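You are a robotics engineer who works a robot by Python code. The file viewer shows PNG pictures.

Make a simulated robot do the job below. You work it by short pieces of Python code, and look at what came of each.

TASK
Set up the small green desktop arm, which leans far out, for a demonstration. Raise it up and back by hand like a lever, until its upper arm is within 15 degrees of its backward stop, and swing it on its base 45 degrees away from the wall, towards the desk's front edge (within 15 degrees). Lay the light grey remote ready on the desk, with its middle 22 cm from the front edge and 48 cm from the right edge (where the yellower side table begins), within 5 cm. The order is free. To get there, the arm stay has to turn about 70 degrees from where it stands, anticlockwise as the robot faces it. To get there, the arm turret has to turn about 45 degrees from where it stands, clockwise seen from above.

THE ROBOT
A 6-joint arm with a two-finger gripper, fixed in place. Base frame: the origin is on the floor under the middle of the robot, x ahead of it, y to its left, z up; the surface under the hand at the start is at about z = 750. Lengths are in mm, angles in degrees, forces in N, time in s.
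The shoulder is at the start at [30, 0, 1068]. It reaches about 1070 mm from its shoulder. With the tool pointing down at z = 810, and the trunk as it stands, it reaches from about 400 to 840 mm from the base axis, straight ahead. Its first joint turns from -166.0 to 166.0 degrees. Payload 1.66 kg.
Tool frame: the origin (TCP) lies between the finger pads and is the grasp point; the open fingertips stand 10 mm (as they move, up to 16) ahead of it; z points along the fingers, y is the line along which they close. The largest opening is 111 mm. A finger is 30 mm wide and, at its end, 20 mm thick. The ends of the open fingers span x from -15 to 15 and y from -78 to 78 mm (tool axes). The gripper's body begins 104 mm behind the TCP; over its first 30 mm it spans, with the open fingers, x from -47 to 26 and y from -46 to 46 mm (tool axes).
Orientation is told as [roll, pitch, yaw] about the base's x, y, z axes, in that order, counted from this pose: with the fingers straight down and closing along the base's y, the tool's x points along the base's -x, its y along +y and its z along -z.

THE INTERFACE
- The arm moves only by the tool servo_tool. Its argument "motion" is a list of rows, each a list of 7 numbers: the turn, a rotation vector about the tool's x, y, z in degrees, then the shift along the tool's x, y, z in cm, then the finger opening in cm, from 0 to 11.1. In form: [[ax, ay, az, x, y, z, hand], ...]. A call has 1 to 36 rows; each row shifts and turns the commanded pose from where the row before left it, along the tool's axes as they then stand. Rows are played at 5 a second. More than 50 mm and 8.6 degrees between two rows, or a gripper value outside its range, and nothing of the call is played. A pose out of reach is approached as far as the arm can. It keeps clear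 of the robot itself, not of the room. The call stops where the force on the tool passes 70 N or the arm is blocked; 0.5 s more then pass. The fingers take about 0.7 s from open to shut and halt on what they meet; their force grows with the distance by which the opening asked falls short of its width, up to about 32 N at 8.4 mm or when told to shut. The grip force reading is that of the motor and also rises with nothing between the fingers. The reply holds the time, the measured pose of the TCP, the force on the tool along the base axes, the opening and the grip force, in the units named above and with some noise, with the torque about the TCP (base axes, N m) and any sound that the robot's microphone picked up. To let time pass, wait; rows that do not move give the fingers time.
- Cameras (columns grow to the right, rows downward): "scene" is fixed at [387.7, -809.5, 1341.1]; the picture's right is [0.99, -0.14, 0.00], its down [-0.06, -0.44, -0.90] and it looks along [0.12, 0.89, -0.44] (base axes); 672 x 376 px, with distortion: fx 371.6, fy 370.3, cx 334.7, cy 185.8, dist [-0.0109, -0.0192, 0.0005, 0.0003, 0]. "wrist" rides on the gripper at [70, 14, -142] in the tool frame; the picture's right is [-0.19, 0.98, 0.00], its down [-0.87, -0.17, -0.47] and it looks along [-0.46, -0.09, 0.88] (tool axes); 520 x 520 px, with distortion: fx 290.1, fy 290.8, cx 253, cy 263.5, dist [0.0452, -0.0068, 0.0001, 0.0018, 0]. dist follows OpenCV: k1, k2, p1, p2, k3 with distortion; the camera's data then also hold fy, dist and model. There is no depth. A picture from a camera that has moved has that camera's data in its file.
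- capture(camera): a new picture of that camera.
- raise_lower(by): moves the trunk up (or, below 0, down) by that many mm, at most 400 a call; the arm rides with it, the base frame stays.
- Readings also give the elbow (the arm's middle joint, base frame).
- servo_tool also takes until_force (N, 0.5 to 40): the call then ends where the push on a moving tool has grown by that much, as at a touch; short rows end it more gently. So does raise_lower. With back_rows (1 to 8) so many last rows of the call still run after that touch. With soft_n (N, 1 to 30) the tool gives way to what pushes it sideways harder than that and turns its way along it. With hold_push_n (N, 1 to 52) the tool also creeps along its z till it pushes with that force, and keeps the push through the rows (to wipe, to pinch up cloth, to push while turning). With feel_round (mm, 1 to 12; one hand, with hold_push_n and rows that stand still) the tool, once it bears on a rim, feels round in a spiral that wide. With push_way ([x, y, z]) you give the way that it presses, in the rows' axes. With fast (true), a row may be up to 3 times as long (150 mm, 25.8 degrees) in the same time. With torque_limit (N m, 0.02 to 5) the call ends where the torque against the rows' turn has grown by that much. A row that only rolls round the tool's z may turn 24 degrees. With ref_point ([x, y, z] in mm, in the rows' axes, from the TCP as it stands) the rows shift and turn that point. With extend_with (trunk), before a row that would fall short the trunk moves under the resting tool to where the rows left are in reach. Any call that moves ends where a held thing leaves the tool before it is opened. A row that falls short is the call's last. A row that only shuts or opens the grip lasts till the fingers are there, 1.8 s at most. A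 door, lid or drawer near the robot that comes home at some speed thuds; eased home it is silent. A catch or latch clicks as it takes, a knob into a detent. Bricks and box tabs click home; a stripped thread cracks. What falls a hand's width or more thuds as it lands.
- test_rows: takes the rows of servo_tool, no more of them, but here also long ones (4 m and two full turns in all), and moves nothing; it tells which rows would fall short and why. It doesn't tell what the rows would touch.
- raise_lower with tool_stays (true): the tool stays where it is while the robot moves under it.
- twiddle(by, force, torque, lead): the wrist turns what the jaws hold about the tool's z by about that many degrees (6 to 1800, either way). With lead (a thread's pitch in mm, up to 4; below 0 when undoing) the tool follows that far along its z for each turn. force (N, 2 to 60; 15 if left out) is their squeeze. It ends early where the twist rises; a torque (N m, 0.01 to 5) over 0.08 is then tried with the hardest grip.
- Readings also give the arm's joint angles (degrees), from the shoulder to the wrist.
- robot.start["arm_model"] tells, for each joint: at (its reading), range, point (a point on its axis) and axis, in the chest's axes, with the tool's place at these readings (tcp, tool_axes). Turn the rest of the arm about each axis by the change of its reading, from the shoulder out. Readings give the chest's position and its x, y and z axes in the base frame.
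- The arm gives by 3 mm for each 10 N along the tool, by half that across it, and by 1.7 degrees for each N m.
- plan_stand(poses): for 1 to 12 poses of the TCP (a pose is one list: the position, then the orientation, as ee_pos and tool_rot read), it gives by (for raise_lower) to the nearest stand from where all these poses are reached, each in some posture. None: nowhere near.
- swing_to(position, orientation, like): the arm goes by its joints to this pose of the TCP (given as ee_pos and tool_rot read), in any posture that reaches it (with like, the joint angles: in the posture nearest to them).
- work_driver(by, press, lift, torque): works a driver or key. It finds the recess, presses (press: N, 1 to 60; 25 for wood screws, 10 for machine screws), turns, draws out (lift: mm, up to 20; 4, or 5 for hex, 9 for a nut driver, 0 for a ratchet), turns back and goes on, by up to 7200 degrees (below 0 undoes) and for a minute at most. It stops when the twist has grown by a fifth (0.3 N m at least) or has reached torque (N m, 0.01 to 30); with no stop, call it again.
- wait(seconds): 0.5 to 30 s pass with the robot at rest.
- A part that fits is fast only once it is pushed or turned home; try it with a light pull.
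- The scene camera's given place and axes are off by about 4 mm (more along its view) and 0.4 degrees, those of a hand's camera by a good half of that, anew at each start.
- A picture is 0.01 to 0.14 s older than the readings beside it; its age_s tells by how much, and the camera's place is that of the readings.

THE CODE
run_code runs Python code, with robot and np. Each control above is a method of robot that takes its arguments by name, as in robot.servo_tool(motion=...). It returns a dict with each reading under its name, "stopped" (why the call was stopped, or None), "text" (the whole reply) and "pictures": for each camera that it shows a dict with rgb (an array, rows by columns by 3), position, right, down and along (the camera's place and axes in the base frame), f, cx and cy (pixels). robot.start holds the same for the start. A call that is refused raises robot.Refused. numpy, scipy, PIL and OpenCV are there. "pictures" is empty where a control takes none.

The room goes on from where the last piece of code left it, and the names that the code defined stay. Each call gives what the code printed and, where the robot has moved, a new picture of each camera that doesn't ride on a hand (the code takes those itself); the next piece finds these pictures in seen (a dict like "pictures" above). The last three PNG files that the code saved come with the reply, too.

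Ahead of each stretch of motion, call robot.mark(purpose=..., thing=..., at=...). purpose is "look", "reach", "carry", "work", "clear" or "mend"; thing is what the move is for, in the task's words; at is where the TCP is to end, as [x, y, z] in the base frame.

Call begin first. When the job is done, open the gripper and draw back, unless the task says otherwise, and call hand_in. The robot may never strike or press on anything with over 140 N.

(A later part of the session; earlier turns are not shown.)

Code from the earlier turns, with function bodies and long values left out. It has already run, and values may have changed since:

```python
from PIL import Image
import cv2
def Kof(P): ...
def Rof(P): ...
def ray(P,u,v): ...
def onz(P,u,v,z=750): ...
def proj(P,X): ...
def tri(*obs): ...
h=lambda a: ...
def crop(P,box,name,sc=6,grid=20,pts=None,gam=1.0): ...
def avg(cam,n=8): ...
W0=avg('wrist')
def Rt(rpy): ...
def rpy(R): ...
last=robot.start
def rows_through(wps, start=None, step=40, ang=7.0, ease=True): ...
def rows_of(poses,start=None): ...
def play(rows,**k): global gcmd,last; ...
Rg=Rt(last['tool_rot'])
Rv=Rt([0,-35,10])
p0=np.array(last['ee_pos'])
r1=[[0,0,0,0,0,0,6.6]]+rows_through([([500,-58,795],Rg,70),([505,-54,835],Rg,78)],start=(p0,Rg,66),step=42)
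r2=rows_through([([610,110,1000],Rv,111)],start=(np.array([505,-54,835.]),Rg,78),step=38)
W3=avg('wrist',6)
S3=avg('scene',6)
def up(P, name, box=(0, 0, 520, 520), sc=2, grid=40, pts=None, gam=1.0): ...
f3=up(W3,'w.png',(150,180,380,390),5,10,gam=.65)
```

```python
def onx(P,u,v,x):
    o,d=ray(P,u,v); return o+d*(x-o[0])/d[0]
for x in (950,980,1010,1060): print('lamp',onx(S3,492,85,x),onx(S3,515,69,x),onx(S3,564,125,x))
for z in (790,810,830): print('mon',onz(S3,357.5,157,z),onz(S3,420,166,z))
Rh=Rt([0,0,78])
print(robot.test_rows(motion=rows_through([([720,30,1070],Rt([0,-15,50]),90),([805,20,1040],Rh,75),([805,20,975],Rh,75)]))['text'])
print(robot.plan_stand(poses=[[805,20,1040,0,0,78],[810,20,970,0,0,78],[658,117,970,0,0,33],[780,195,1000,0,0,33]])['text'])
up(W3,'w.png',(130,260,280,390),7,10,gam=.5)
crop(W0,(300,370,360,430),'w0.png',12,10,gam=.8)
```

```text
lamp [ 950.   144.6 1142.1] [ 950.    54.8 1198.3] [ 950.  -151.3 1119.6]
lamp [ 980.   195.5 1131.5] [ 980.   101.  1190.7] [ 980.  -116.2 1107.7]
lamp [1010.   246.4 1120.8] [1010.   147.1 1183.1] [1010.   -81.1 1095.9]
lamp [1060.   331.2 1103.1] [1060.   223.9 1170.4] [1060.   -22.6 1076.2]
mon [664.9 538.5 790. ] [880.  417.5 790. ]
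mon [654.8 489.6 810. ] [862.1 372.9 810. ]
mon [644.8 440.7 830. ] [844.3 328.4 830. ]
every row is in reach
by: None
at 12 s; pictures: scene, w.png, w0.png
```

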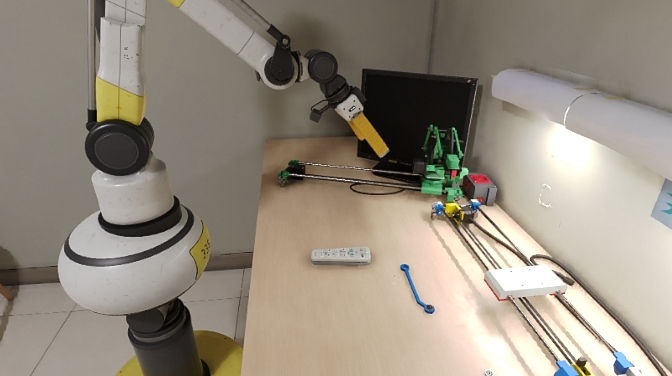

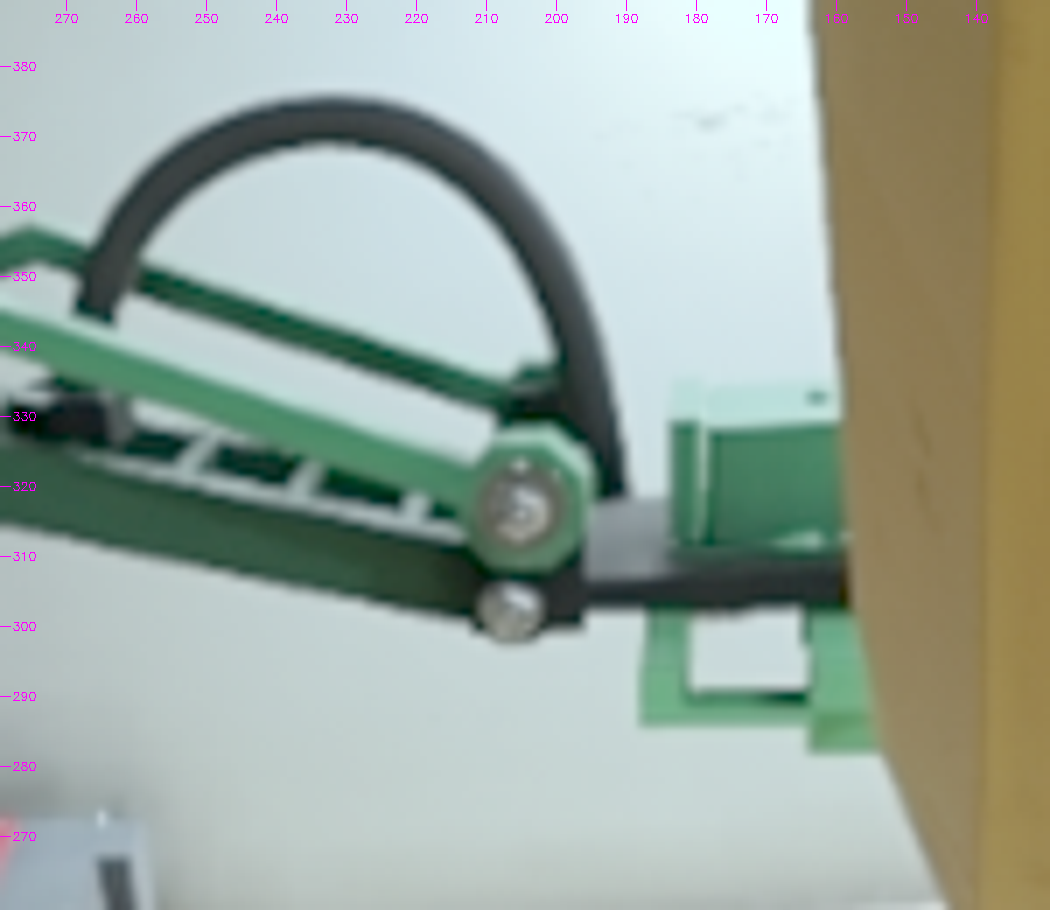

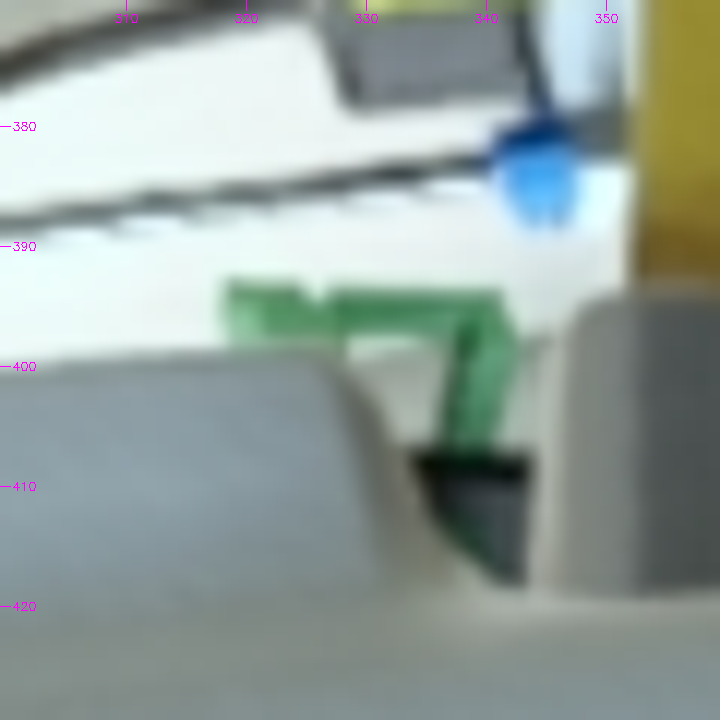

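```python
for P in [[805,20,1040,0,0,78],[810,20,970,0,0,78],[658,117,970,0,0,33],[780,195,1000,0,0,33],[840,160,1000,0,0,78]]:
    print(P,robot.plan_stand(poses=[P])['text'])
base=[([720,30,1070],Rt([0,-15,50]),90),([805,20,1040],Rh,75),([805,20,975],Rh,75)]
print(robot.test_rows(motion=rows_through(base+[([658,117,975],Rt([0,0,33]),30),([725,160,1005],Rt([0,0,33]),30),([780,195,990],Rt([0,0,33]),30),([780,195,1050],Rt([0,0,33]),30)],step=400,ang=90))['text'])
print(robot.test_rows(motion=rows_through(base+[([822,100,1005],Rh,30),([835,160,990],Rh,30),([780,195,990],Rt([0,0,33]),30),([780,195,1050],Rt([0,0,33]),30)],step=400,ang=90))['text'])
```

```text
[805, 20, 1040, 0, 0, 78] by: 200.0
[810, 20, 970, 0, 0, 78] by: None
[658, 117, 970, 0, 0, 33] by: 0.0
[780, 195, 1000, 0, 0, 33] by: 200.0
[840, 160, 1000, 0, 0, 78] by: None
every row is in reach
would fall short: row 4, 5, 6 (row 4: the arm is stretched; short by 7.0 mm and 0.0 degrees; another posture of the arm reaches the last pose; with extend_with the robot looks for a place from which the rows are in reach)
at 12 s; pictures: scene
```

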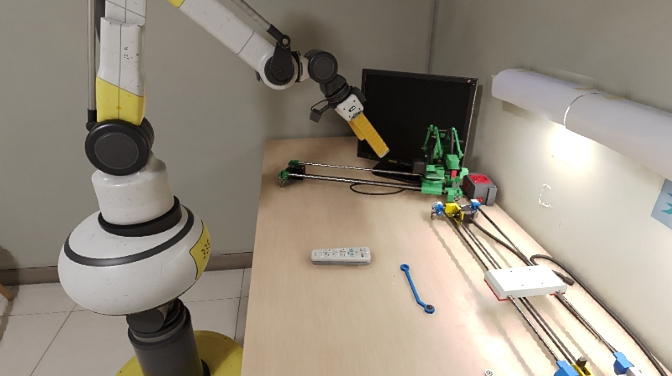

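```python
robot.mark(purpose='reach',thing='green desktop arm',at=[805,20,975])
last=robot.raise_lower(by=80); print(last['text'])
W4=avg('wrist',6); S4=avg('scene',4)
play(rows_through([([730,20,1060],Rt([0,-22,50]),100)],step=35,ang=6))
W5=avg('wrist',6); S5=avg('scene',4)
f4=up(W4,'w4.png',(140,130,380,360),5,10,gam=.65)
up(W5,'w.png',gam=.7)
```

```text
t: 13.9
ee_pos: [607.7, 107.5, 1079.3]
tool_rot: [0.3, -35.1, 9.8]
wrist_force: [0.2, -0.5, 0.0]
moment: [0.0, 0.03, -0.02]
grip_width: 110.8
grasp_force: 0.0
joint angles: [-10.7, 13.2, 0.0, 131.3, -0.3, 55.0, 0.9]
elbow: [113.6, 16.3, 1513.7]
trunk travel left (down, up): [-146.0, 444.0]
chest position: [-0.9, 0.3, 1148.1]
chest axes: [[1.0, 0.0, 0.0001], [0.0, 1.0, 0.0], [-0.0001, 0.0, 1.0]]
t: 16.0
ee_pos: [730.4, 23.0, 1058.8]
tool_rot: [0.4, -21.8, 50.1]
wrist_force: [0.5, 0.0, 0.3]
moment: [-0.04, 0.0, -0.01]
grip_width: 101.2
grasp_force: 0.2
joint angles: [4.5, 38.5, 0.0, 115.8, 18.3, 77.9, -56.6]
elbow: [259.1, -21.0, 1440.0]
joints allow a turn about the tool's z of: [220.0, -110.0]
trunk travel left (down, up): [-146.0, 444.0]
chest position: [-1.1, 0.6, 1148.1]
chest axes: [[1.0, 0.0, 0.0002], [0.0, 1.0, -0.0002], [-0.0002, 0.0002, 1.0]]
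at 16 s; pictures: scene, w4.png, w.png
```

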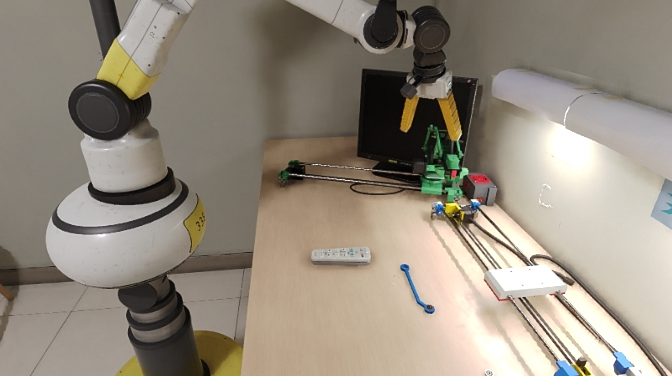

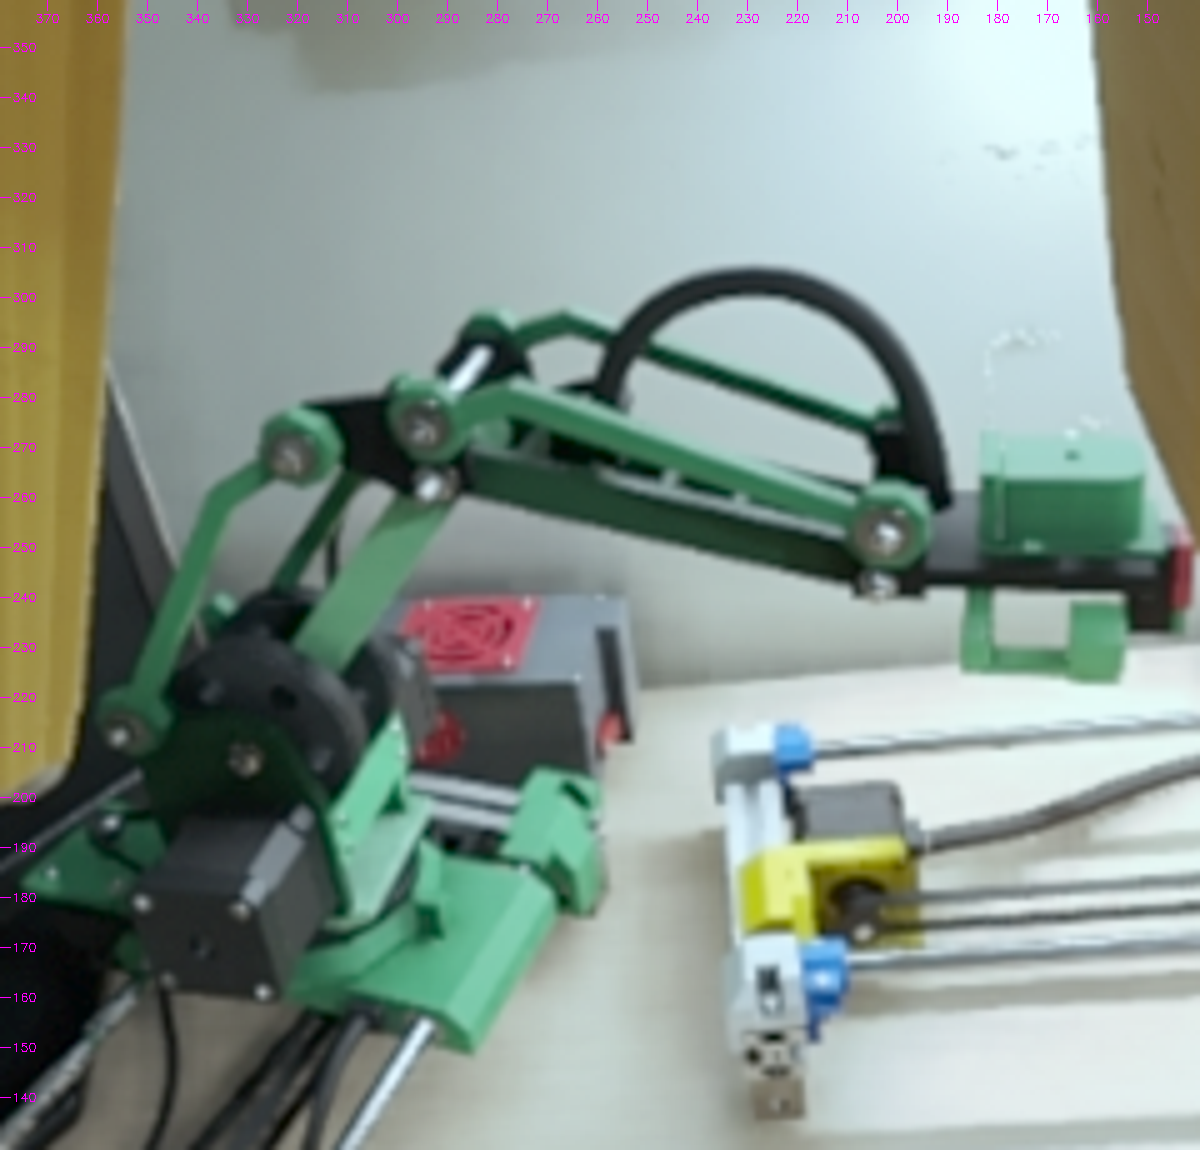

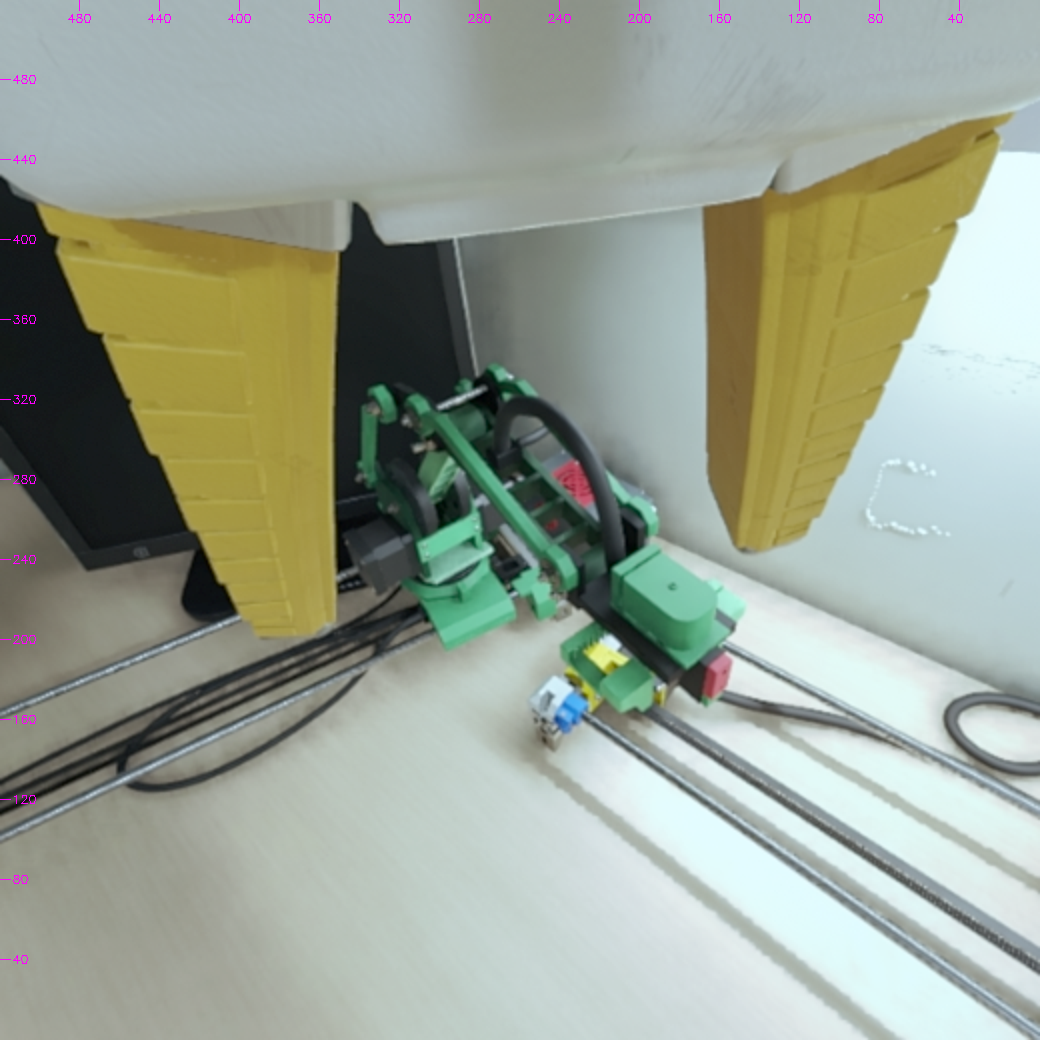

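```python
f5=up(W5,'w5.png',(135,150,365,350),5,10,gam=.7)
f5b=up(W5,'w5b.png',(250,185,355,345),8,10,gam=.6)
```

```text
at 16 s; pictures: w5.png, w5b.png
```

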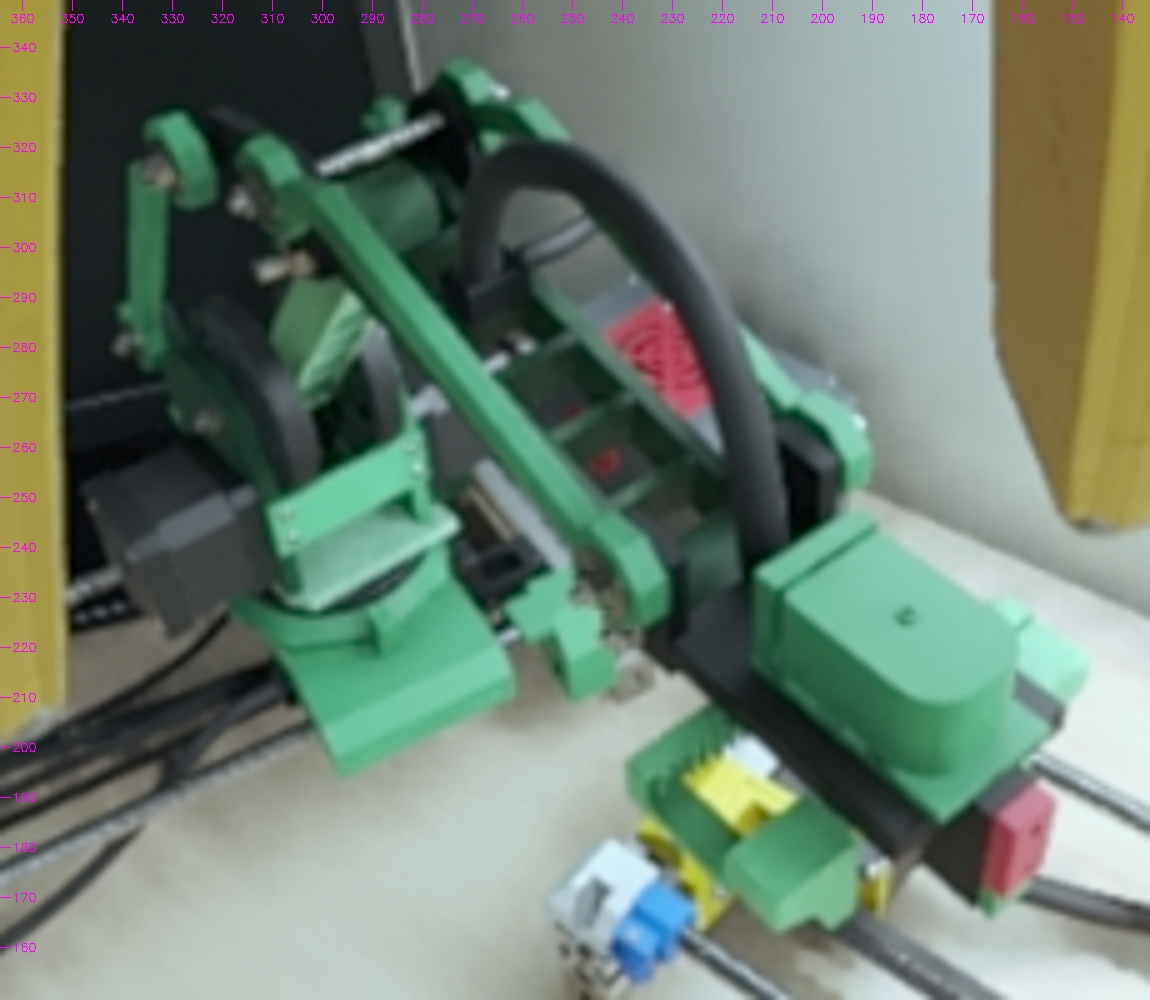

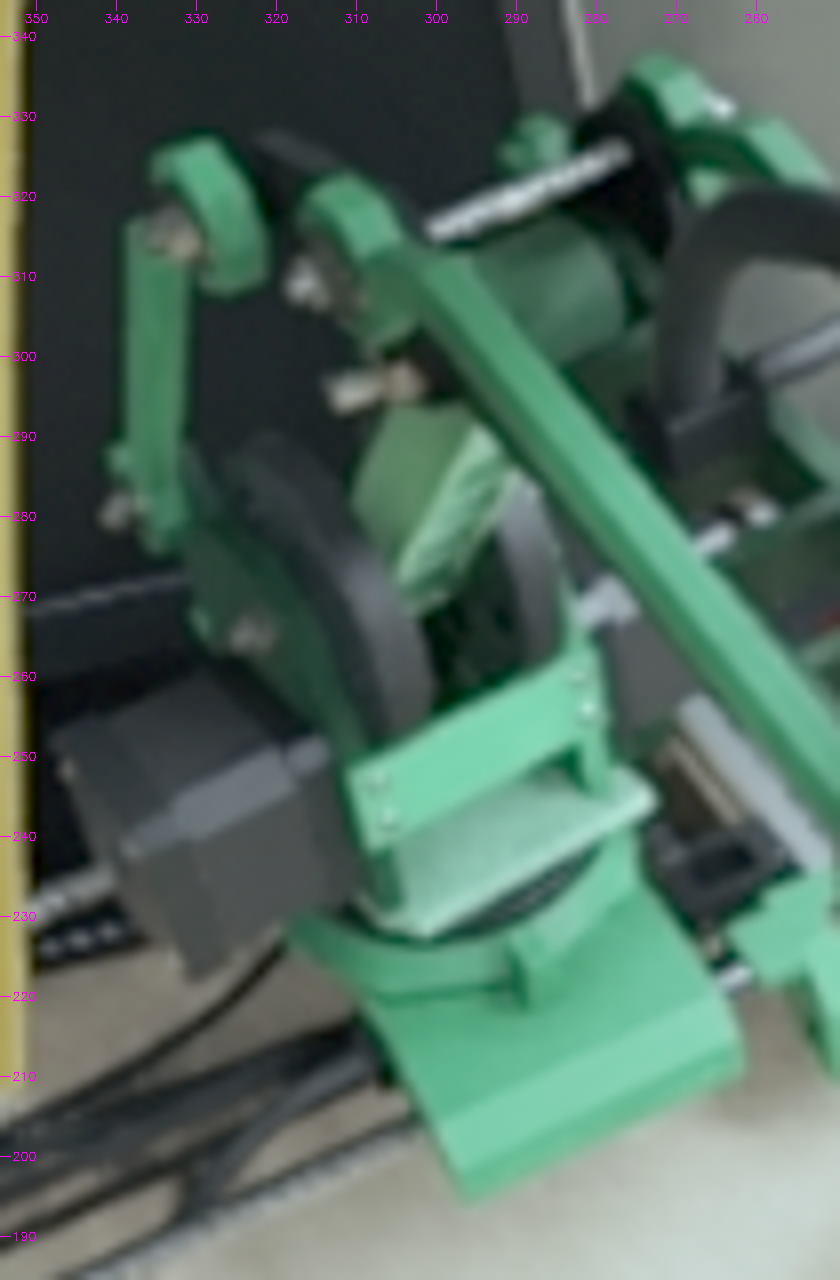

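```python
pt={}
for n,a,b,c in [('sh',(172,677),(243,760),(203,421)),('el',(366,341),(428,488),(260,272)),('rear',(204,296),(288,459),(150,175)),('top',(353,261),(421,428),(236,205)),
   ('staylow',None,(119,737),(120,347)),('hole',(1084,284),(1073,455),(907,616)),('carr',(428,1005),(472,1052),(343,776)),('carr2',(520,880),(555,920),(515,695)),
   ('motor',(168,826),(240,909),(131,555)),('motor2',None,(142,903),(91,505)),('hs_rear_near',(980,301),(981,476),(755,571)),('hs_rear_far',(980,272),(982,434),(862,509)),
   ('flange_front_near',None,(1163,556),(942,819)),('scr1',(281,746),(341,822),(286,513)),('scr2',(290,779),(346,846),(292,537)),('scr3',(344,661),(396,729),(412,449)),('plate_far',(389,759),(427,818),(460,521)),('plate_near',(315,868),(358,922),(312,609)),
   ('jaw',(1080,490),(1072,603),None)]:
    obs=[f(*p) for f,p in ((f3,a),(f4,b),(f5,c)) if p is not None]
    pt[n],e=tri(*obs); print(n,pt[n],e)
```

```text
sh [817.3 250.1 893.8] [0.4, 0.4, 0.1]
el [799.9 174.5 986.5] [0.8, 1.3, 0.6]
rear [800.  208.8 999.7] [0.3, 0.3, 0.4]
top [ 797.1  172.8 1005.4] [0.5, 0.7, 0.2]
staylow [817.4 285.2 905.9] [0.0, 0.0]
hole [796.7  10.6 982. ] [0.9, 0.9, 0.2]
carr [797.3 194.9 787.8] [0.7, 0.9, 0.4]
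carr2 [854.2 172.4 786.9] [1.0, 1.2, 0.2]
motor [780.4 246.6 869.7] [0.7, 0.7, 0.1]
motor2 [788.4 278.8 866.9] [0.7, 0.7]
hs_rear_near [789.2  35.1 983. ] [0.9, 0.9, 0.8]
hs_rear_far [814.2  29.8 982. ] [0.9, 1.1, 0.3]
flange_front_near [780.6  -6.8 960. ] [0.0, 0.0]
scr1 [821.8 227.  865. ] [1.0, 1.3, 0.3]
scr2 [822.1 227.4 854.3] [0.8, 0.9, 0.2]
scr3 [865.  216.1 866.8] [2.0, 1.5, 1.3]
plate_far [878.7 215.1 820.8] [3.1, 4.6, 2.0]
plate_near [822.9 228.5 821.4] [2.1, 2.4, 0.7]
jaw [820.2   3.5 922.1] [0.8, 0.8]
at 16 s; pictures: none, as the robot has not moved
```

```python
C=np.array([848.5,243.]); hd0=-102.5
u=lambda a:np.array([np.cos(np.radians(a)),np.sin(np.radians(a))])
G=np.r_[C+233*u(hd0),978.]; print(G)
Rh=Rt([0,0,hd0+180])
robot.mark(purpose='reach',thing='green desktop arm',at=[float(x) for x in G])
play(rows_through([(G+[-3,-2,52],Rt([0,-2,hd0+178]),66),(G+[0,0,36],Rh,62)],step=30,ang=6))
W6=avg('wrist',6); S6=avg('scene',4)
f6=up(W6,'w.png',(120,130,400,410),4,20,gam=.7,pts=[pt['hole'],pt['hs_rear_near'],pt['hs_rear_far'],np.r_[G[:2],982],pt['carr'],pt['el']])
```

```text
[798.1  15.5 978. ]
t: 17.8
ee_pos: [798.7, 14.6, 1014.6]
tool_rot: [-0.3, 0.0, 77.2]
wrist_force: [-0.2, 0.3, 0.4]
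moment: [0.01, 0.01, 0.0]
grip_width: 62.1
grasp_force: 1.1
joint angles: [-1.1, 61.1, 0.0, 100.6, -0.1, 89.6, -76.1]
elbow: [357.7, 6.7, 1327.9]
joints allow a turn about the tool's z of: [240.0, -90.0]
trunk travel left (down, up): [-146.0, 444.0]
chest position: [-0.9, 0.3, 1148.2]
chest axes: [[1.0, 0.0, 0.0001], [0.0, 1.0, 0.0], [-0.0001, 0.0, 1.0]]
at 18 s; pictures: scene, w.png
```

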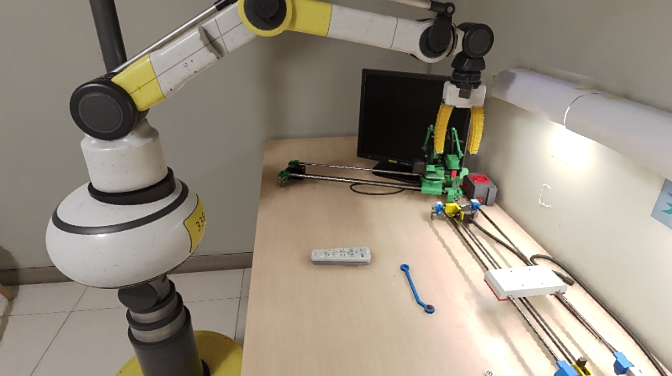

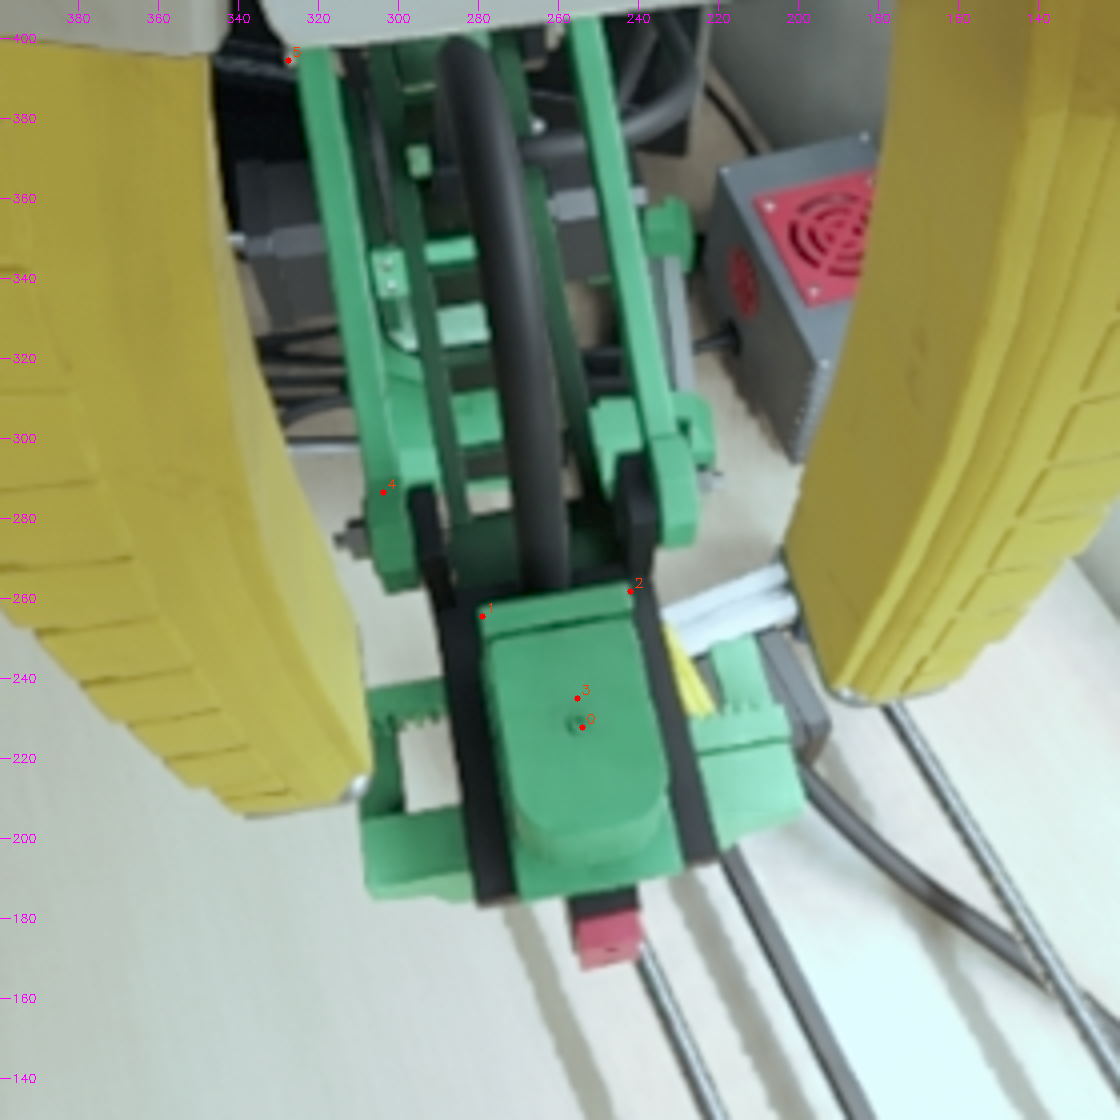

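```python
print(tri(f4(1073,455),f5(907,616),f6(576,725)), onz(*f6(478,905),958),onz(*f6(720,858),958),onz(*f6(441,612),958))
G=np.array([797.8,15.8,978.5])
play(rows_of([(G+[0,0,20],Rh,58),(G+[0,0,8],Rh,54),(G+[0,0,2],Rh,50),(G,Rh,46),(G,Rh,10)]))
W7=avg('wrist',4); S7=avg('scene',4)
f7=up(W7,'w.png',(120,130,400,410),4,20,gam=.7,pts=[pt['hole'],pt['hs_rear_near'],pt['hs_rear_far'],np.r_[G[:2],982],pt['carr'],pt['el']])
crop(S7,(390,100,510,215),'s2.png',8,10,gam=.7)
```

```text
(array([796.4,  11.2, 982. ]), [0.4, 0.7, 0.5]) [771.6  -2.9 958. ] [812.6 -12.3 958. ] [785.2  51.5 958. ]
t: 19.3
ee_pos: [796.7, 16.1, 978.5]
tool_rot: [0.0, 0.2, 77.7]
wrist_force: [-1.0, -0.4, 0.2]
moment: [-0.03, 0.01, 0.02]
grip_width: 19.6
grasp_force: 28.0
joint angles: [-1.1, 63.0, 0.0, 104.9, -0.1, 90.0, -76.6]
elbow: [364.4, 6.8, 1317.8]
joints allow a turn about the tool's z of: [240.0, -90.0]
trunk travel left (down, up): [-146.0, 444.0]
chest position: [-0.9, 0.3, 1148.1]
chest axes: [[1.0, 0.0, 0.0001], [0.0, 1.0, 0.0], [-0.0001, 0.0, 1.0]]
at 19 s; pictures: scene, w.png, s2.png
```

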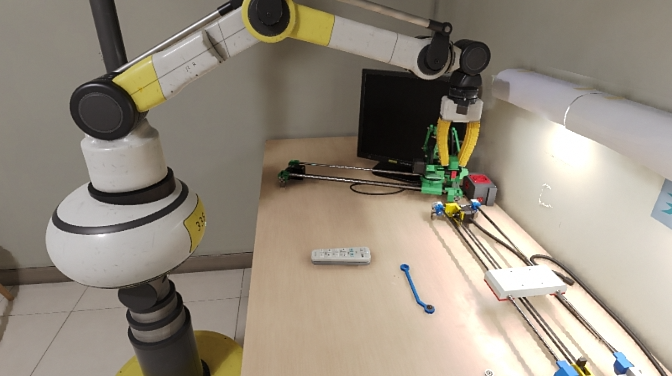

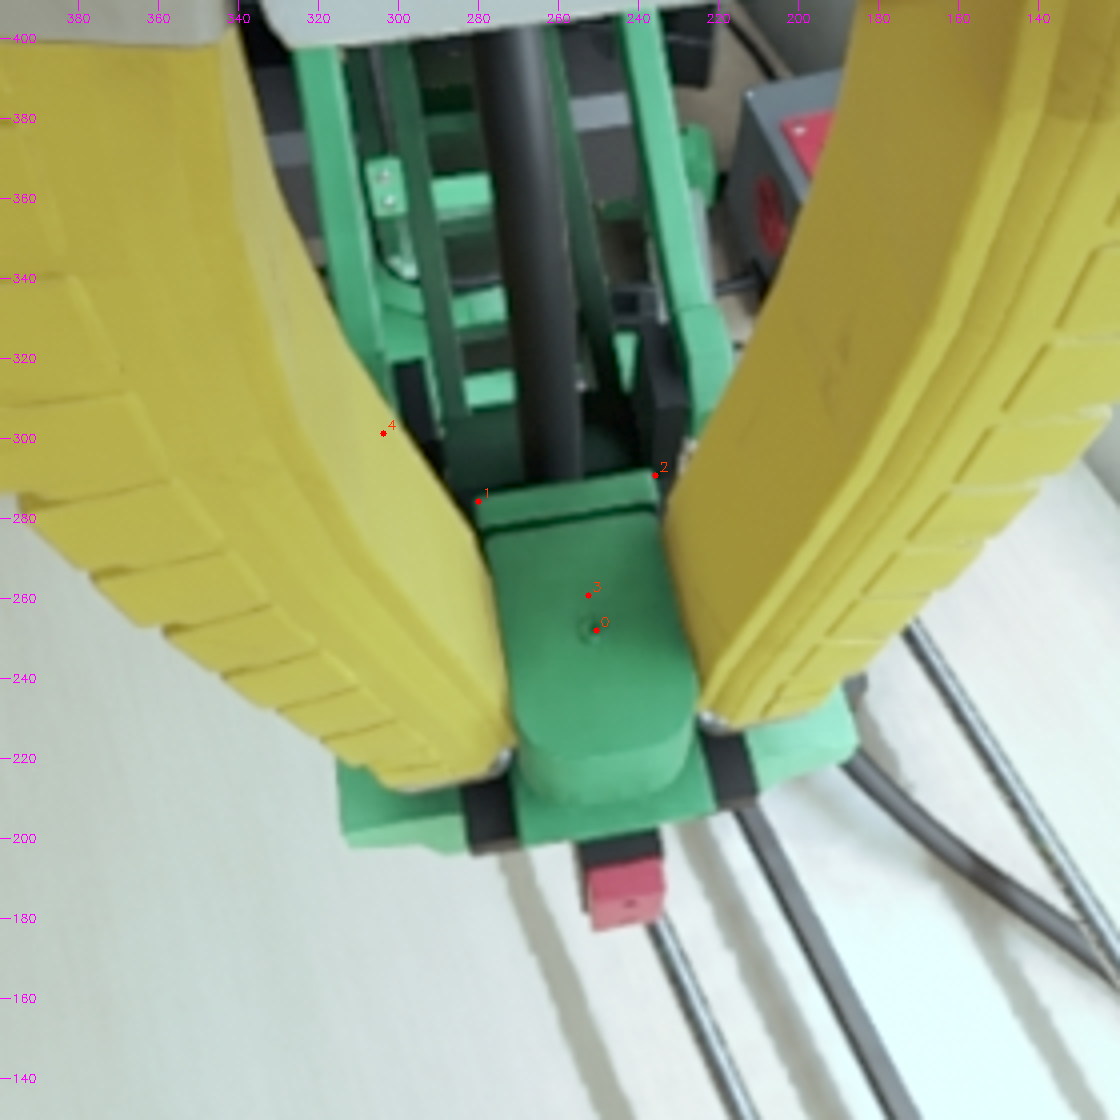

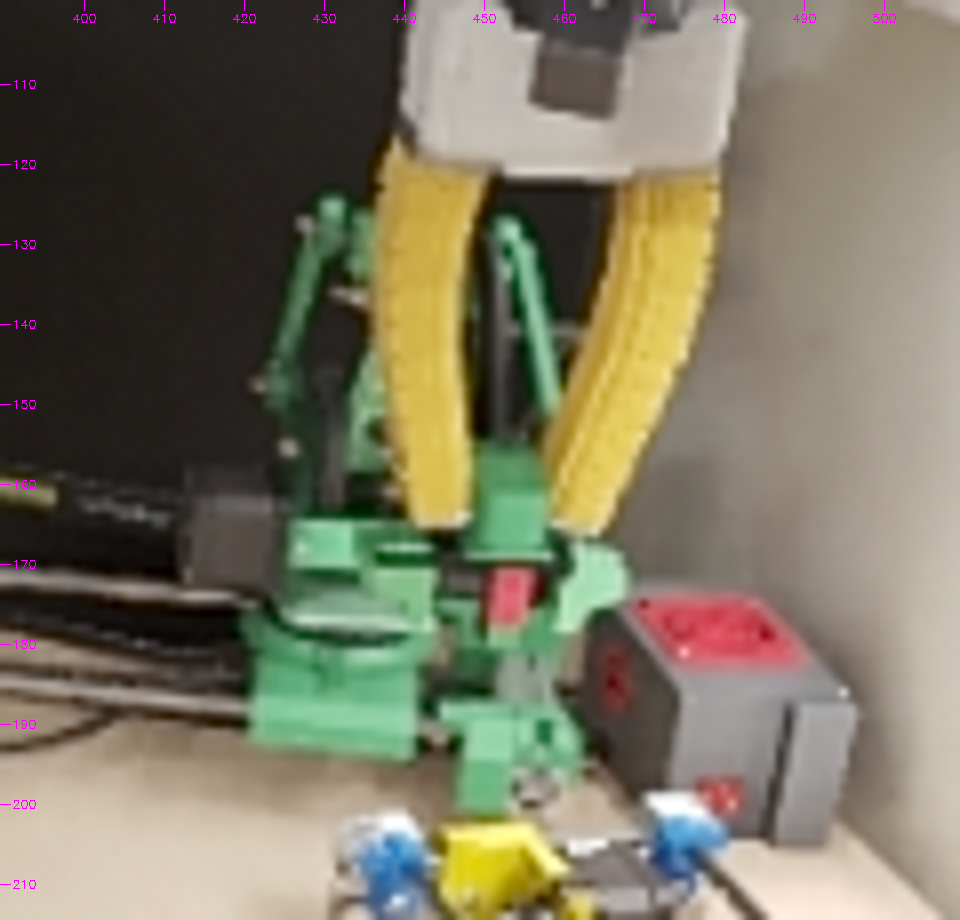

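```python
r0=np.linalg.norm(G[:2]-C); hdG=np.degrees(np.arctan2(*(G[:2]-C)[::-1])); L=120.; th0=40.
def pose(sw,th,g=10):
    r=r0-L*(np.sin(np.radians(th0))-np.sin(np.radians(th))); z=G[2]+L*(np.cos(np.radians(th))-np.cos(np.radians(th0)))
    return (np.r_[C+r*u(hdG-sw),z],Rt([0,0,hd0+180-sw]),g)
robot.mark(purpose='work',thing='green desktop arm, turret',at=[float(x) for x in pose(45,40)[0]])
play(rows_of([pose(s,40) for s in (2,5,8,11,14)],start=pose(0,40)),until_force=14)
print(pose(14,40)[0])
W8=avg('wrist',4); S8=avg('scene',4)
f8=up(W8,'w.png',(120,130,400,410),4,20,gam=.7,pts=[pt['carr'],pt['carr2']])
crop(S8,(390,100,510,215),'s2.png',8,10,gam=.7)
```

```text
t: 22.1
ee_pos: [743.5, 31.9, 977.7]
tool_rot: [-0.2, 0.0, 63.4]
wrist_force: [0.8, 0.1, -0.2]
moment: [-0.01, 0.04, 0.01]
grip_width: 19.6
grasp_force: 26.8
joint angles: [-2.7, 53.1, 0.0, 114.6, -0.2, 89.9, -60.7]
elbow: [330.9, 16.1, 1372.8]
joints allow a turn about the tool's z of: [230.0, -110.0]
trunk travel left (down, up): [-146.0, 444.0]
chest position: [-0.9, 0.3, 1148.1]
chest axes: [[1.0, 0.0, 0.0001], [0.0, 1.0, 0.0], [-0.0001, 0.0, 1.0]]
[744.3  34.8 978.5]
at 22 s; pictures: scene, w.png, s2.png
```

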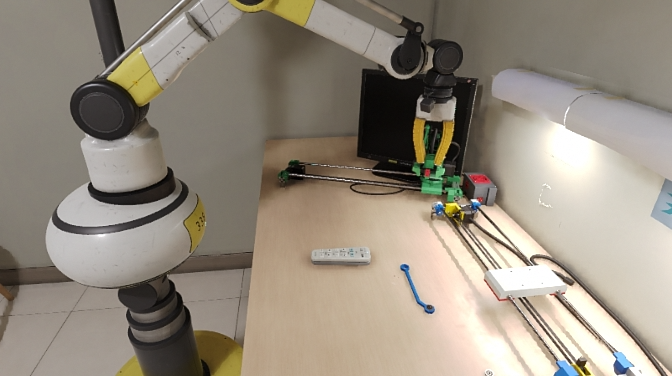

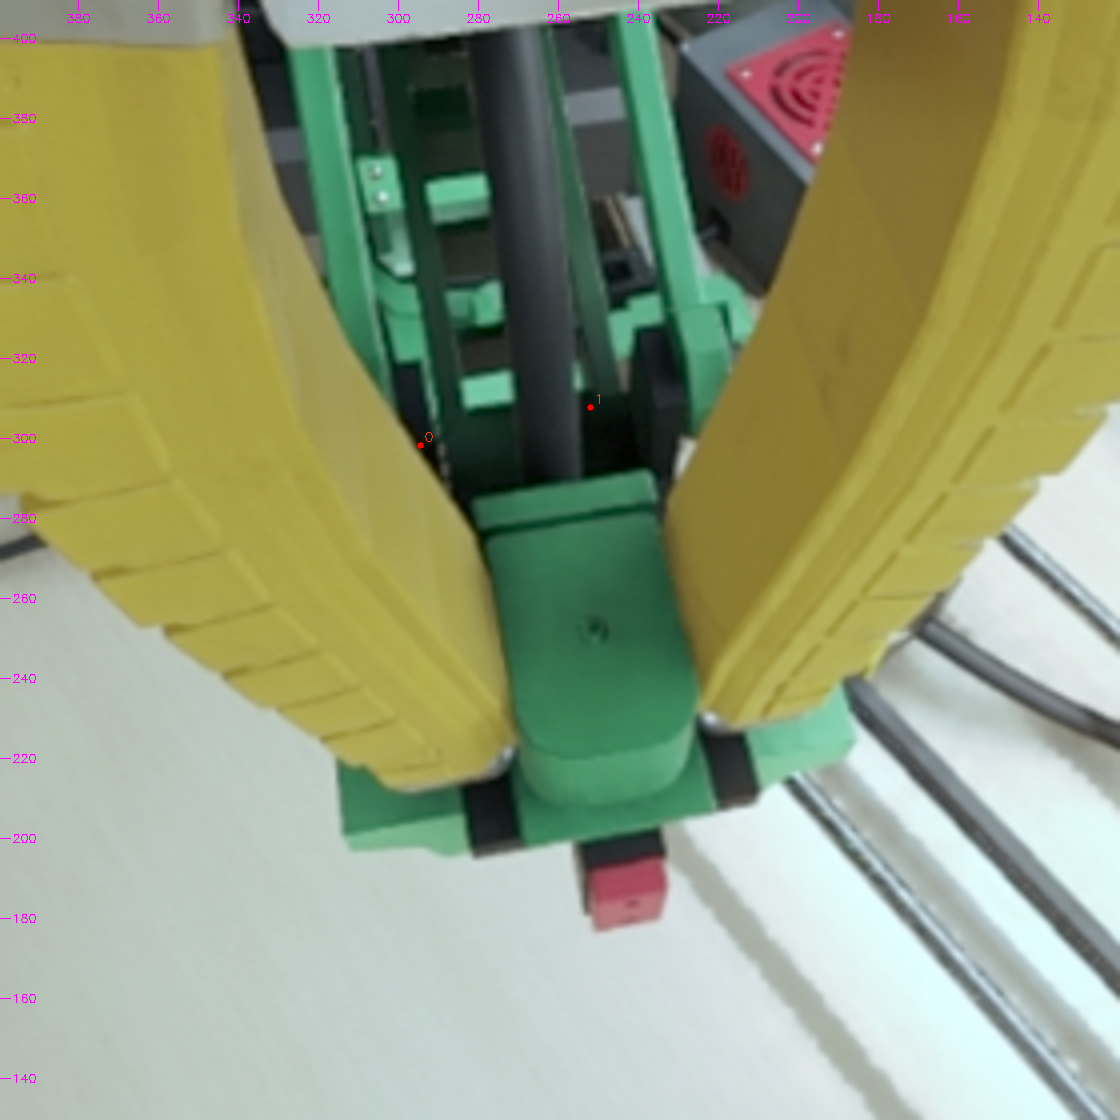

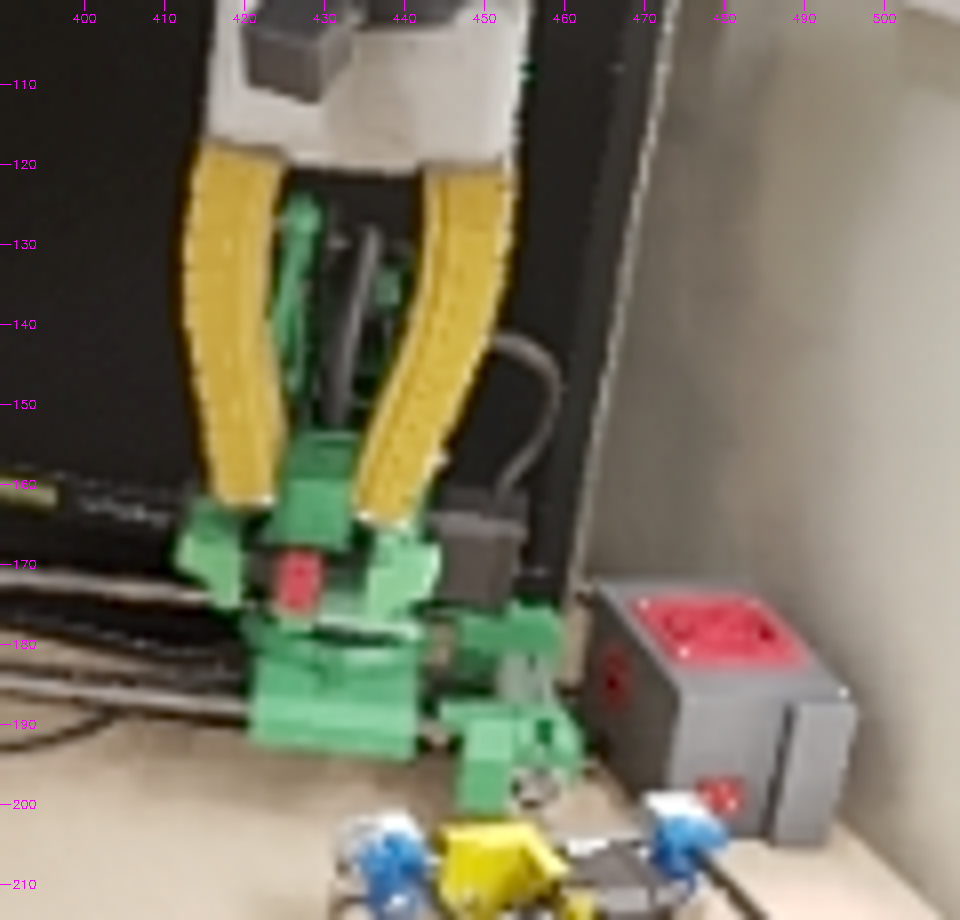

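```python
play(rows_of([pose(s,40) for s in np.linspace(14,45,9)[1:]],start=pose(14,40)),until_force=14)
print(pose(45,40)[0])
S9=avg('scene',4); W9=avg('wrist',4)
crop(S9,(360,100,500,215),'s1.png',7,10,gam=.7)
if last['stopped'] is None:
    robot.mark(purpose='work',thing='green desktop arm, upper arm',at=[float(x) for x in pose(45,-30)[0]])
    play(rows_of([pose(45,t) for t in (37,33,29,25)],start=pose(45,40)),until_force=14)
    print(pose(45,25)[0])
W10=avg('wrist',4); S10=avg('scene',4)
f10=up(W10,'w.png',(120,130,400,410),4,20,gam=.7)
crop(S10,(360,100,500,215),'s2.png',7,10,gam=.7)
```

```text
t: 27.6
ee_pos: [651.6, 115.7, 978.4]
tool_rot: [-0.3, 0.0, 32.7]
wrist_force: [-2.1, -0.5, 0.2]
moment: [0.02, 0.02, 0.12]
grip_width: 19.6
grasp_force: 27.2
joint angles: [-10.7, 41.8, 0.0, 125.1, -0.3, 89.9, -22.0]
elbow: [276.0, 44.8, 1428.5]
joints allow a turn about the tool's z of: [190.0, -150.0]
trunk travel left (down, up): [-146.0, 444.0]
chest position: [-1.0, 0.2, 1148.1]
chest axes: [[1.0, 0.0, 0.0002], [0.0, 1.0, 0.0001], [-0.0002, -0.0001, 1.0]]
[652.  118.2 978.5]
t: 29.4
ee_pos: [674.8, 131.3, 995.5]
tool_rot: [-0.2, 0.0, 32.6]
wrist_force: [-1.9, -0.8, -1.8]
moment: [0.05, 0.0, 0.05]
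grip_width: 19.6
grasp_force: 27.3
joint angles: [-11.6, 43.7, 0.0, 120.0, -0.2, 90.0, -21.0]
elbow: [281.2, 52.2, 1417.3]
joints allow a turn about the tool's z of: [190.0, -150.0]
trunk travel left (down, up): [-146.0, 444.0]
chest position: [-0.9, 0.3, 1148.1]
chest axes: [[1.0, 0.0, 0.0001], [0.0, 1.0, 0.0], [-0.0001, 0.0, 1.0]]
[674.3 132.4 995.3]
at 29 s; pictures: scene, s1.png, w.png, s2.png
```

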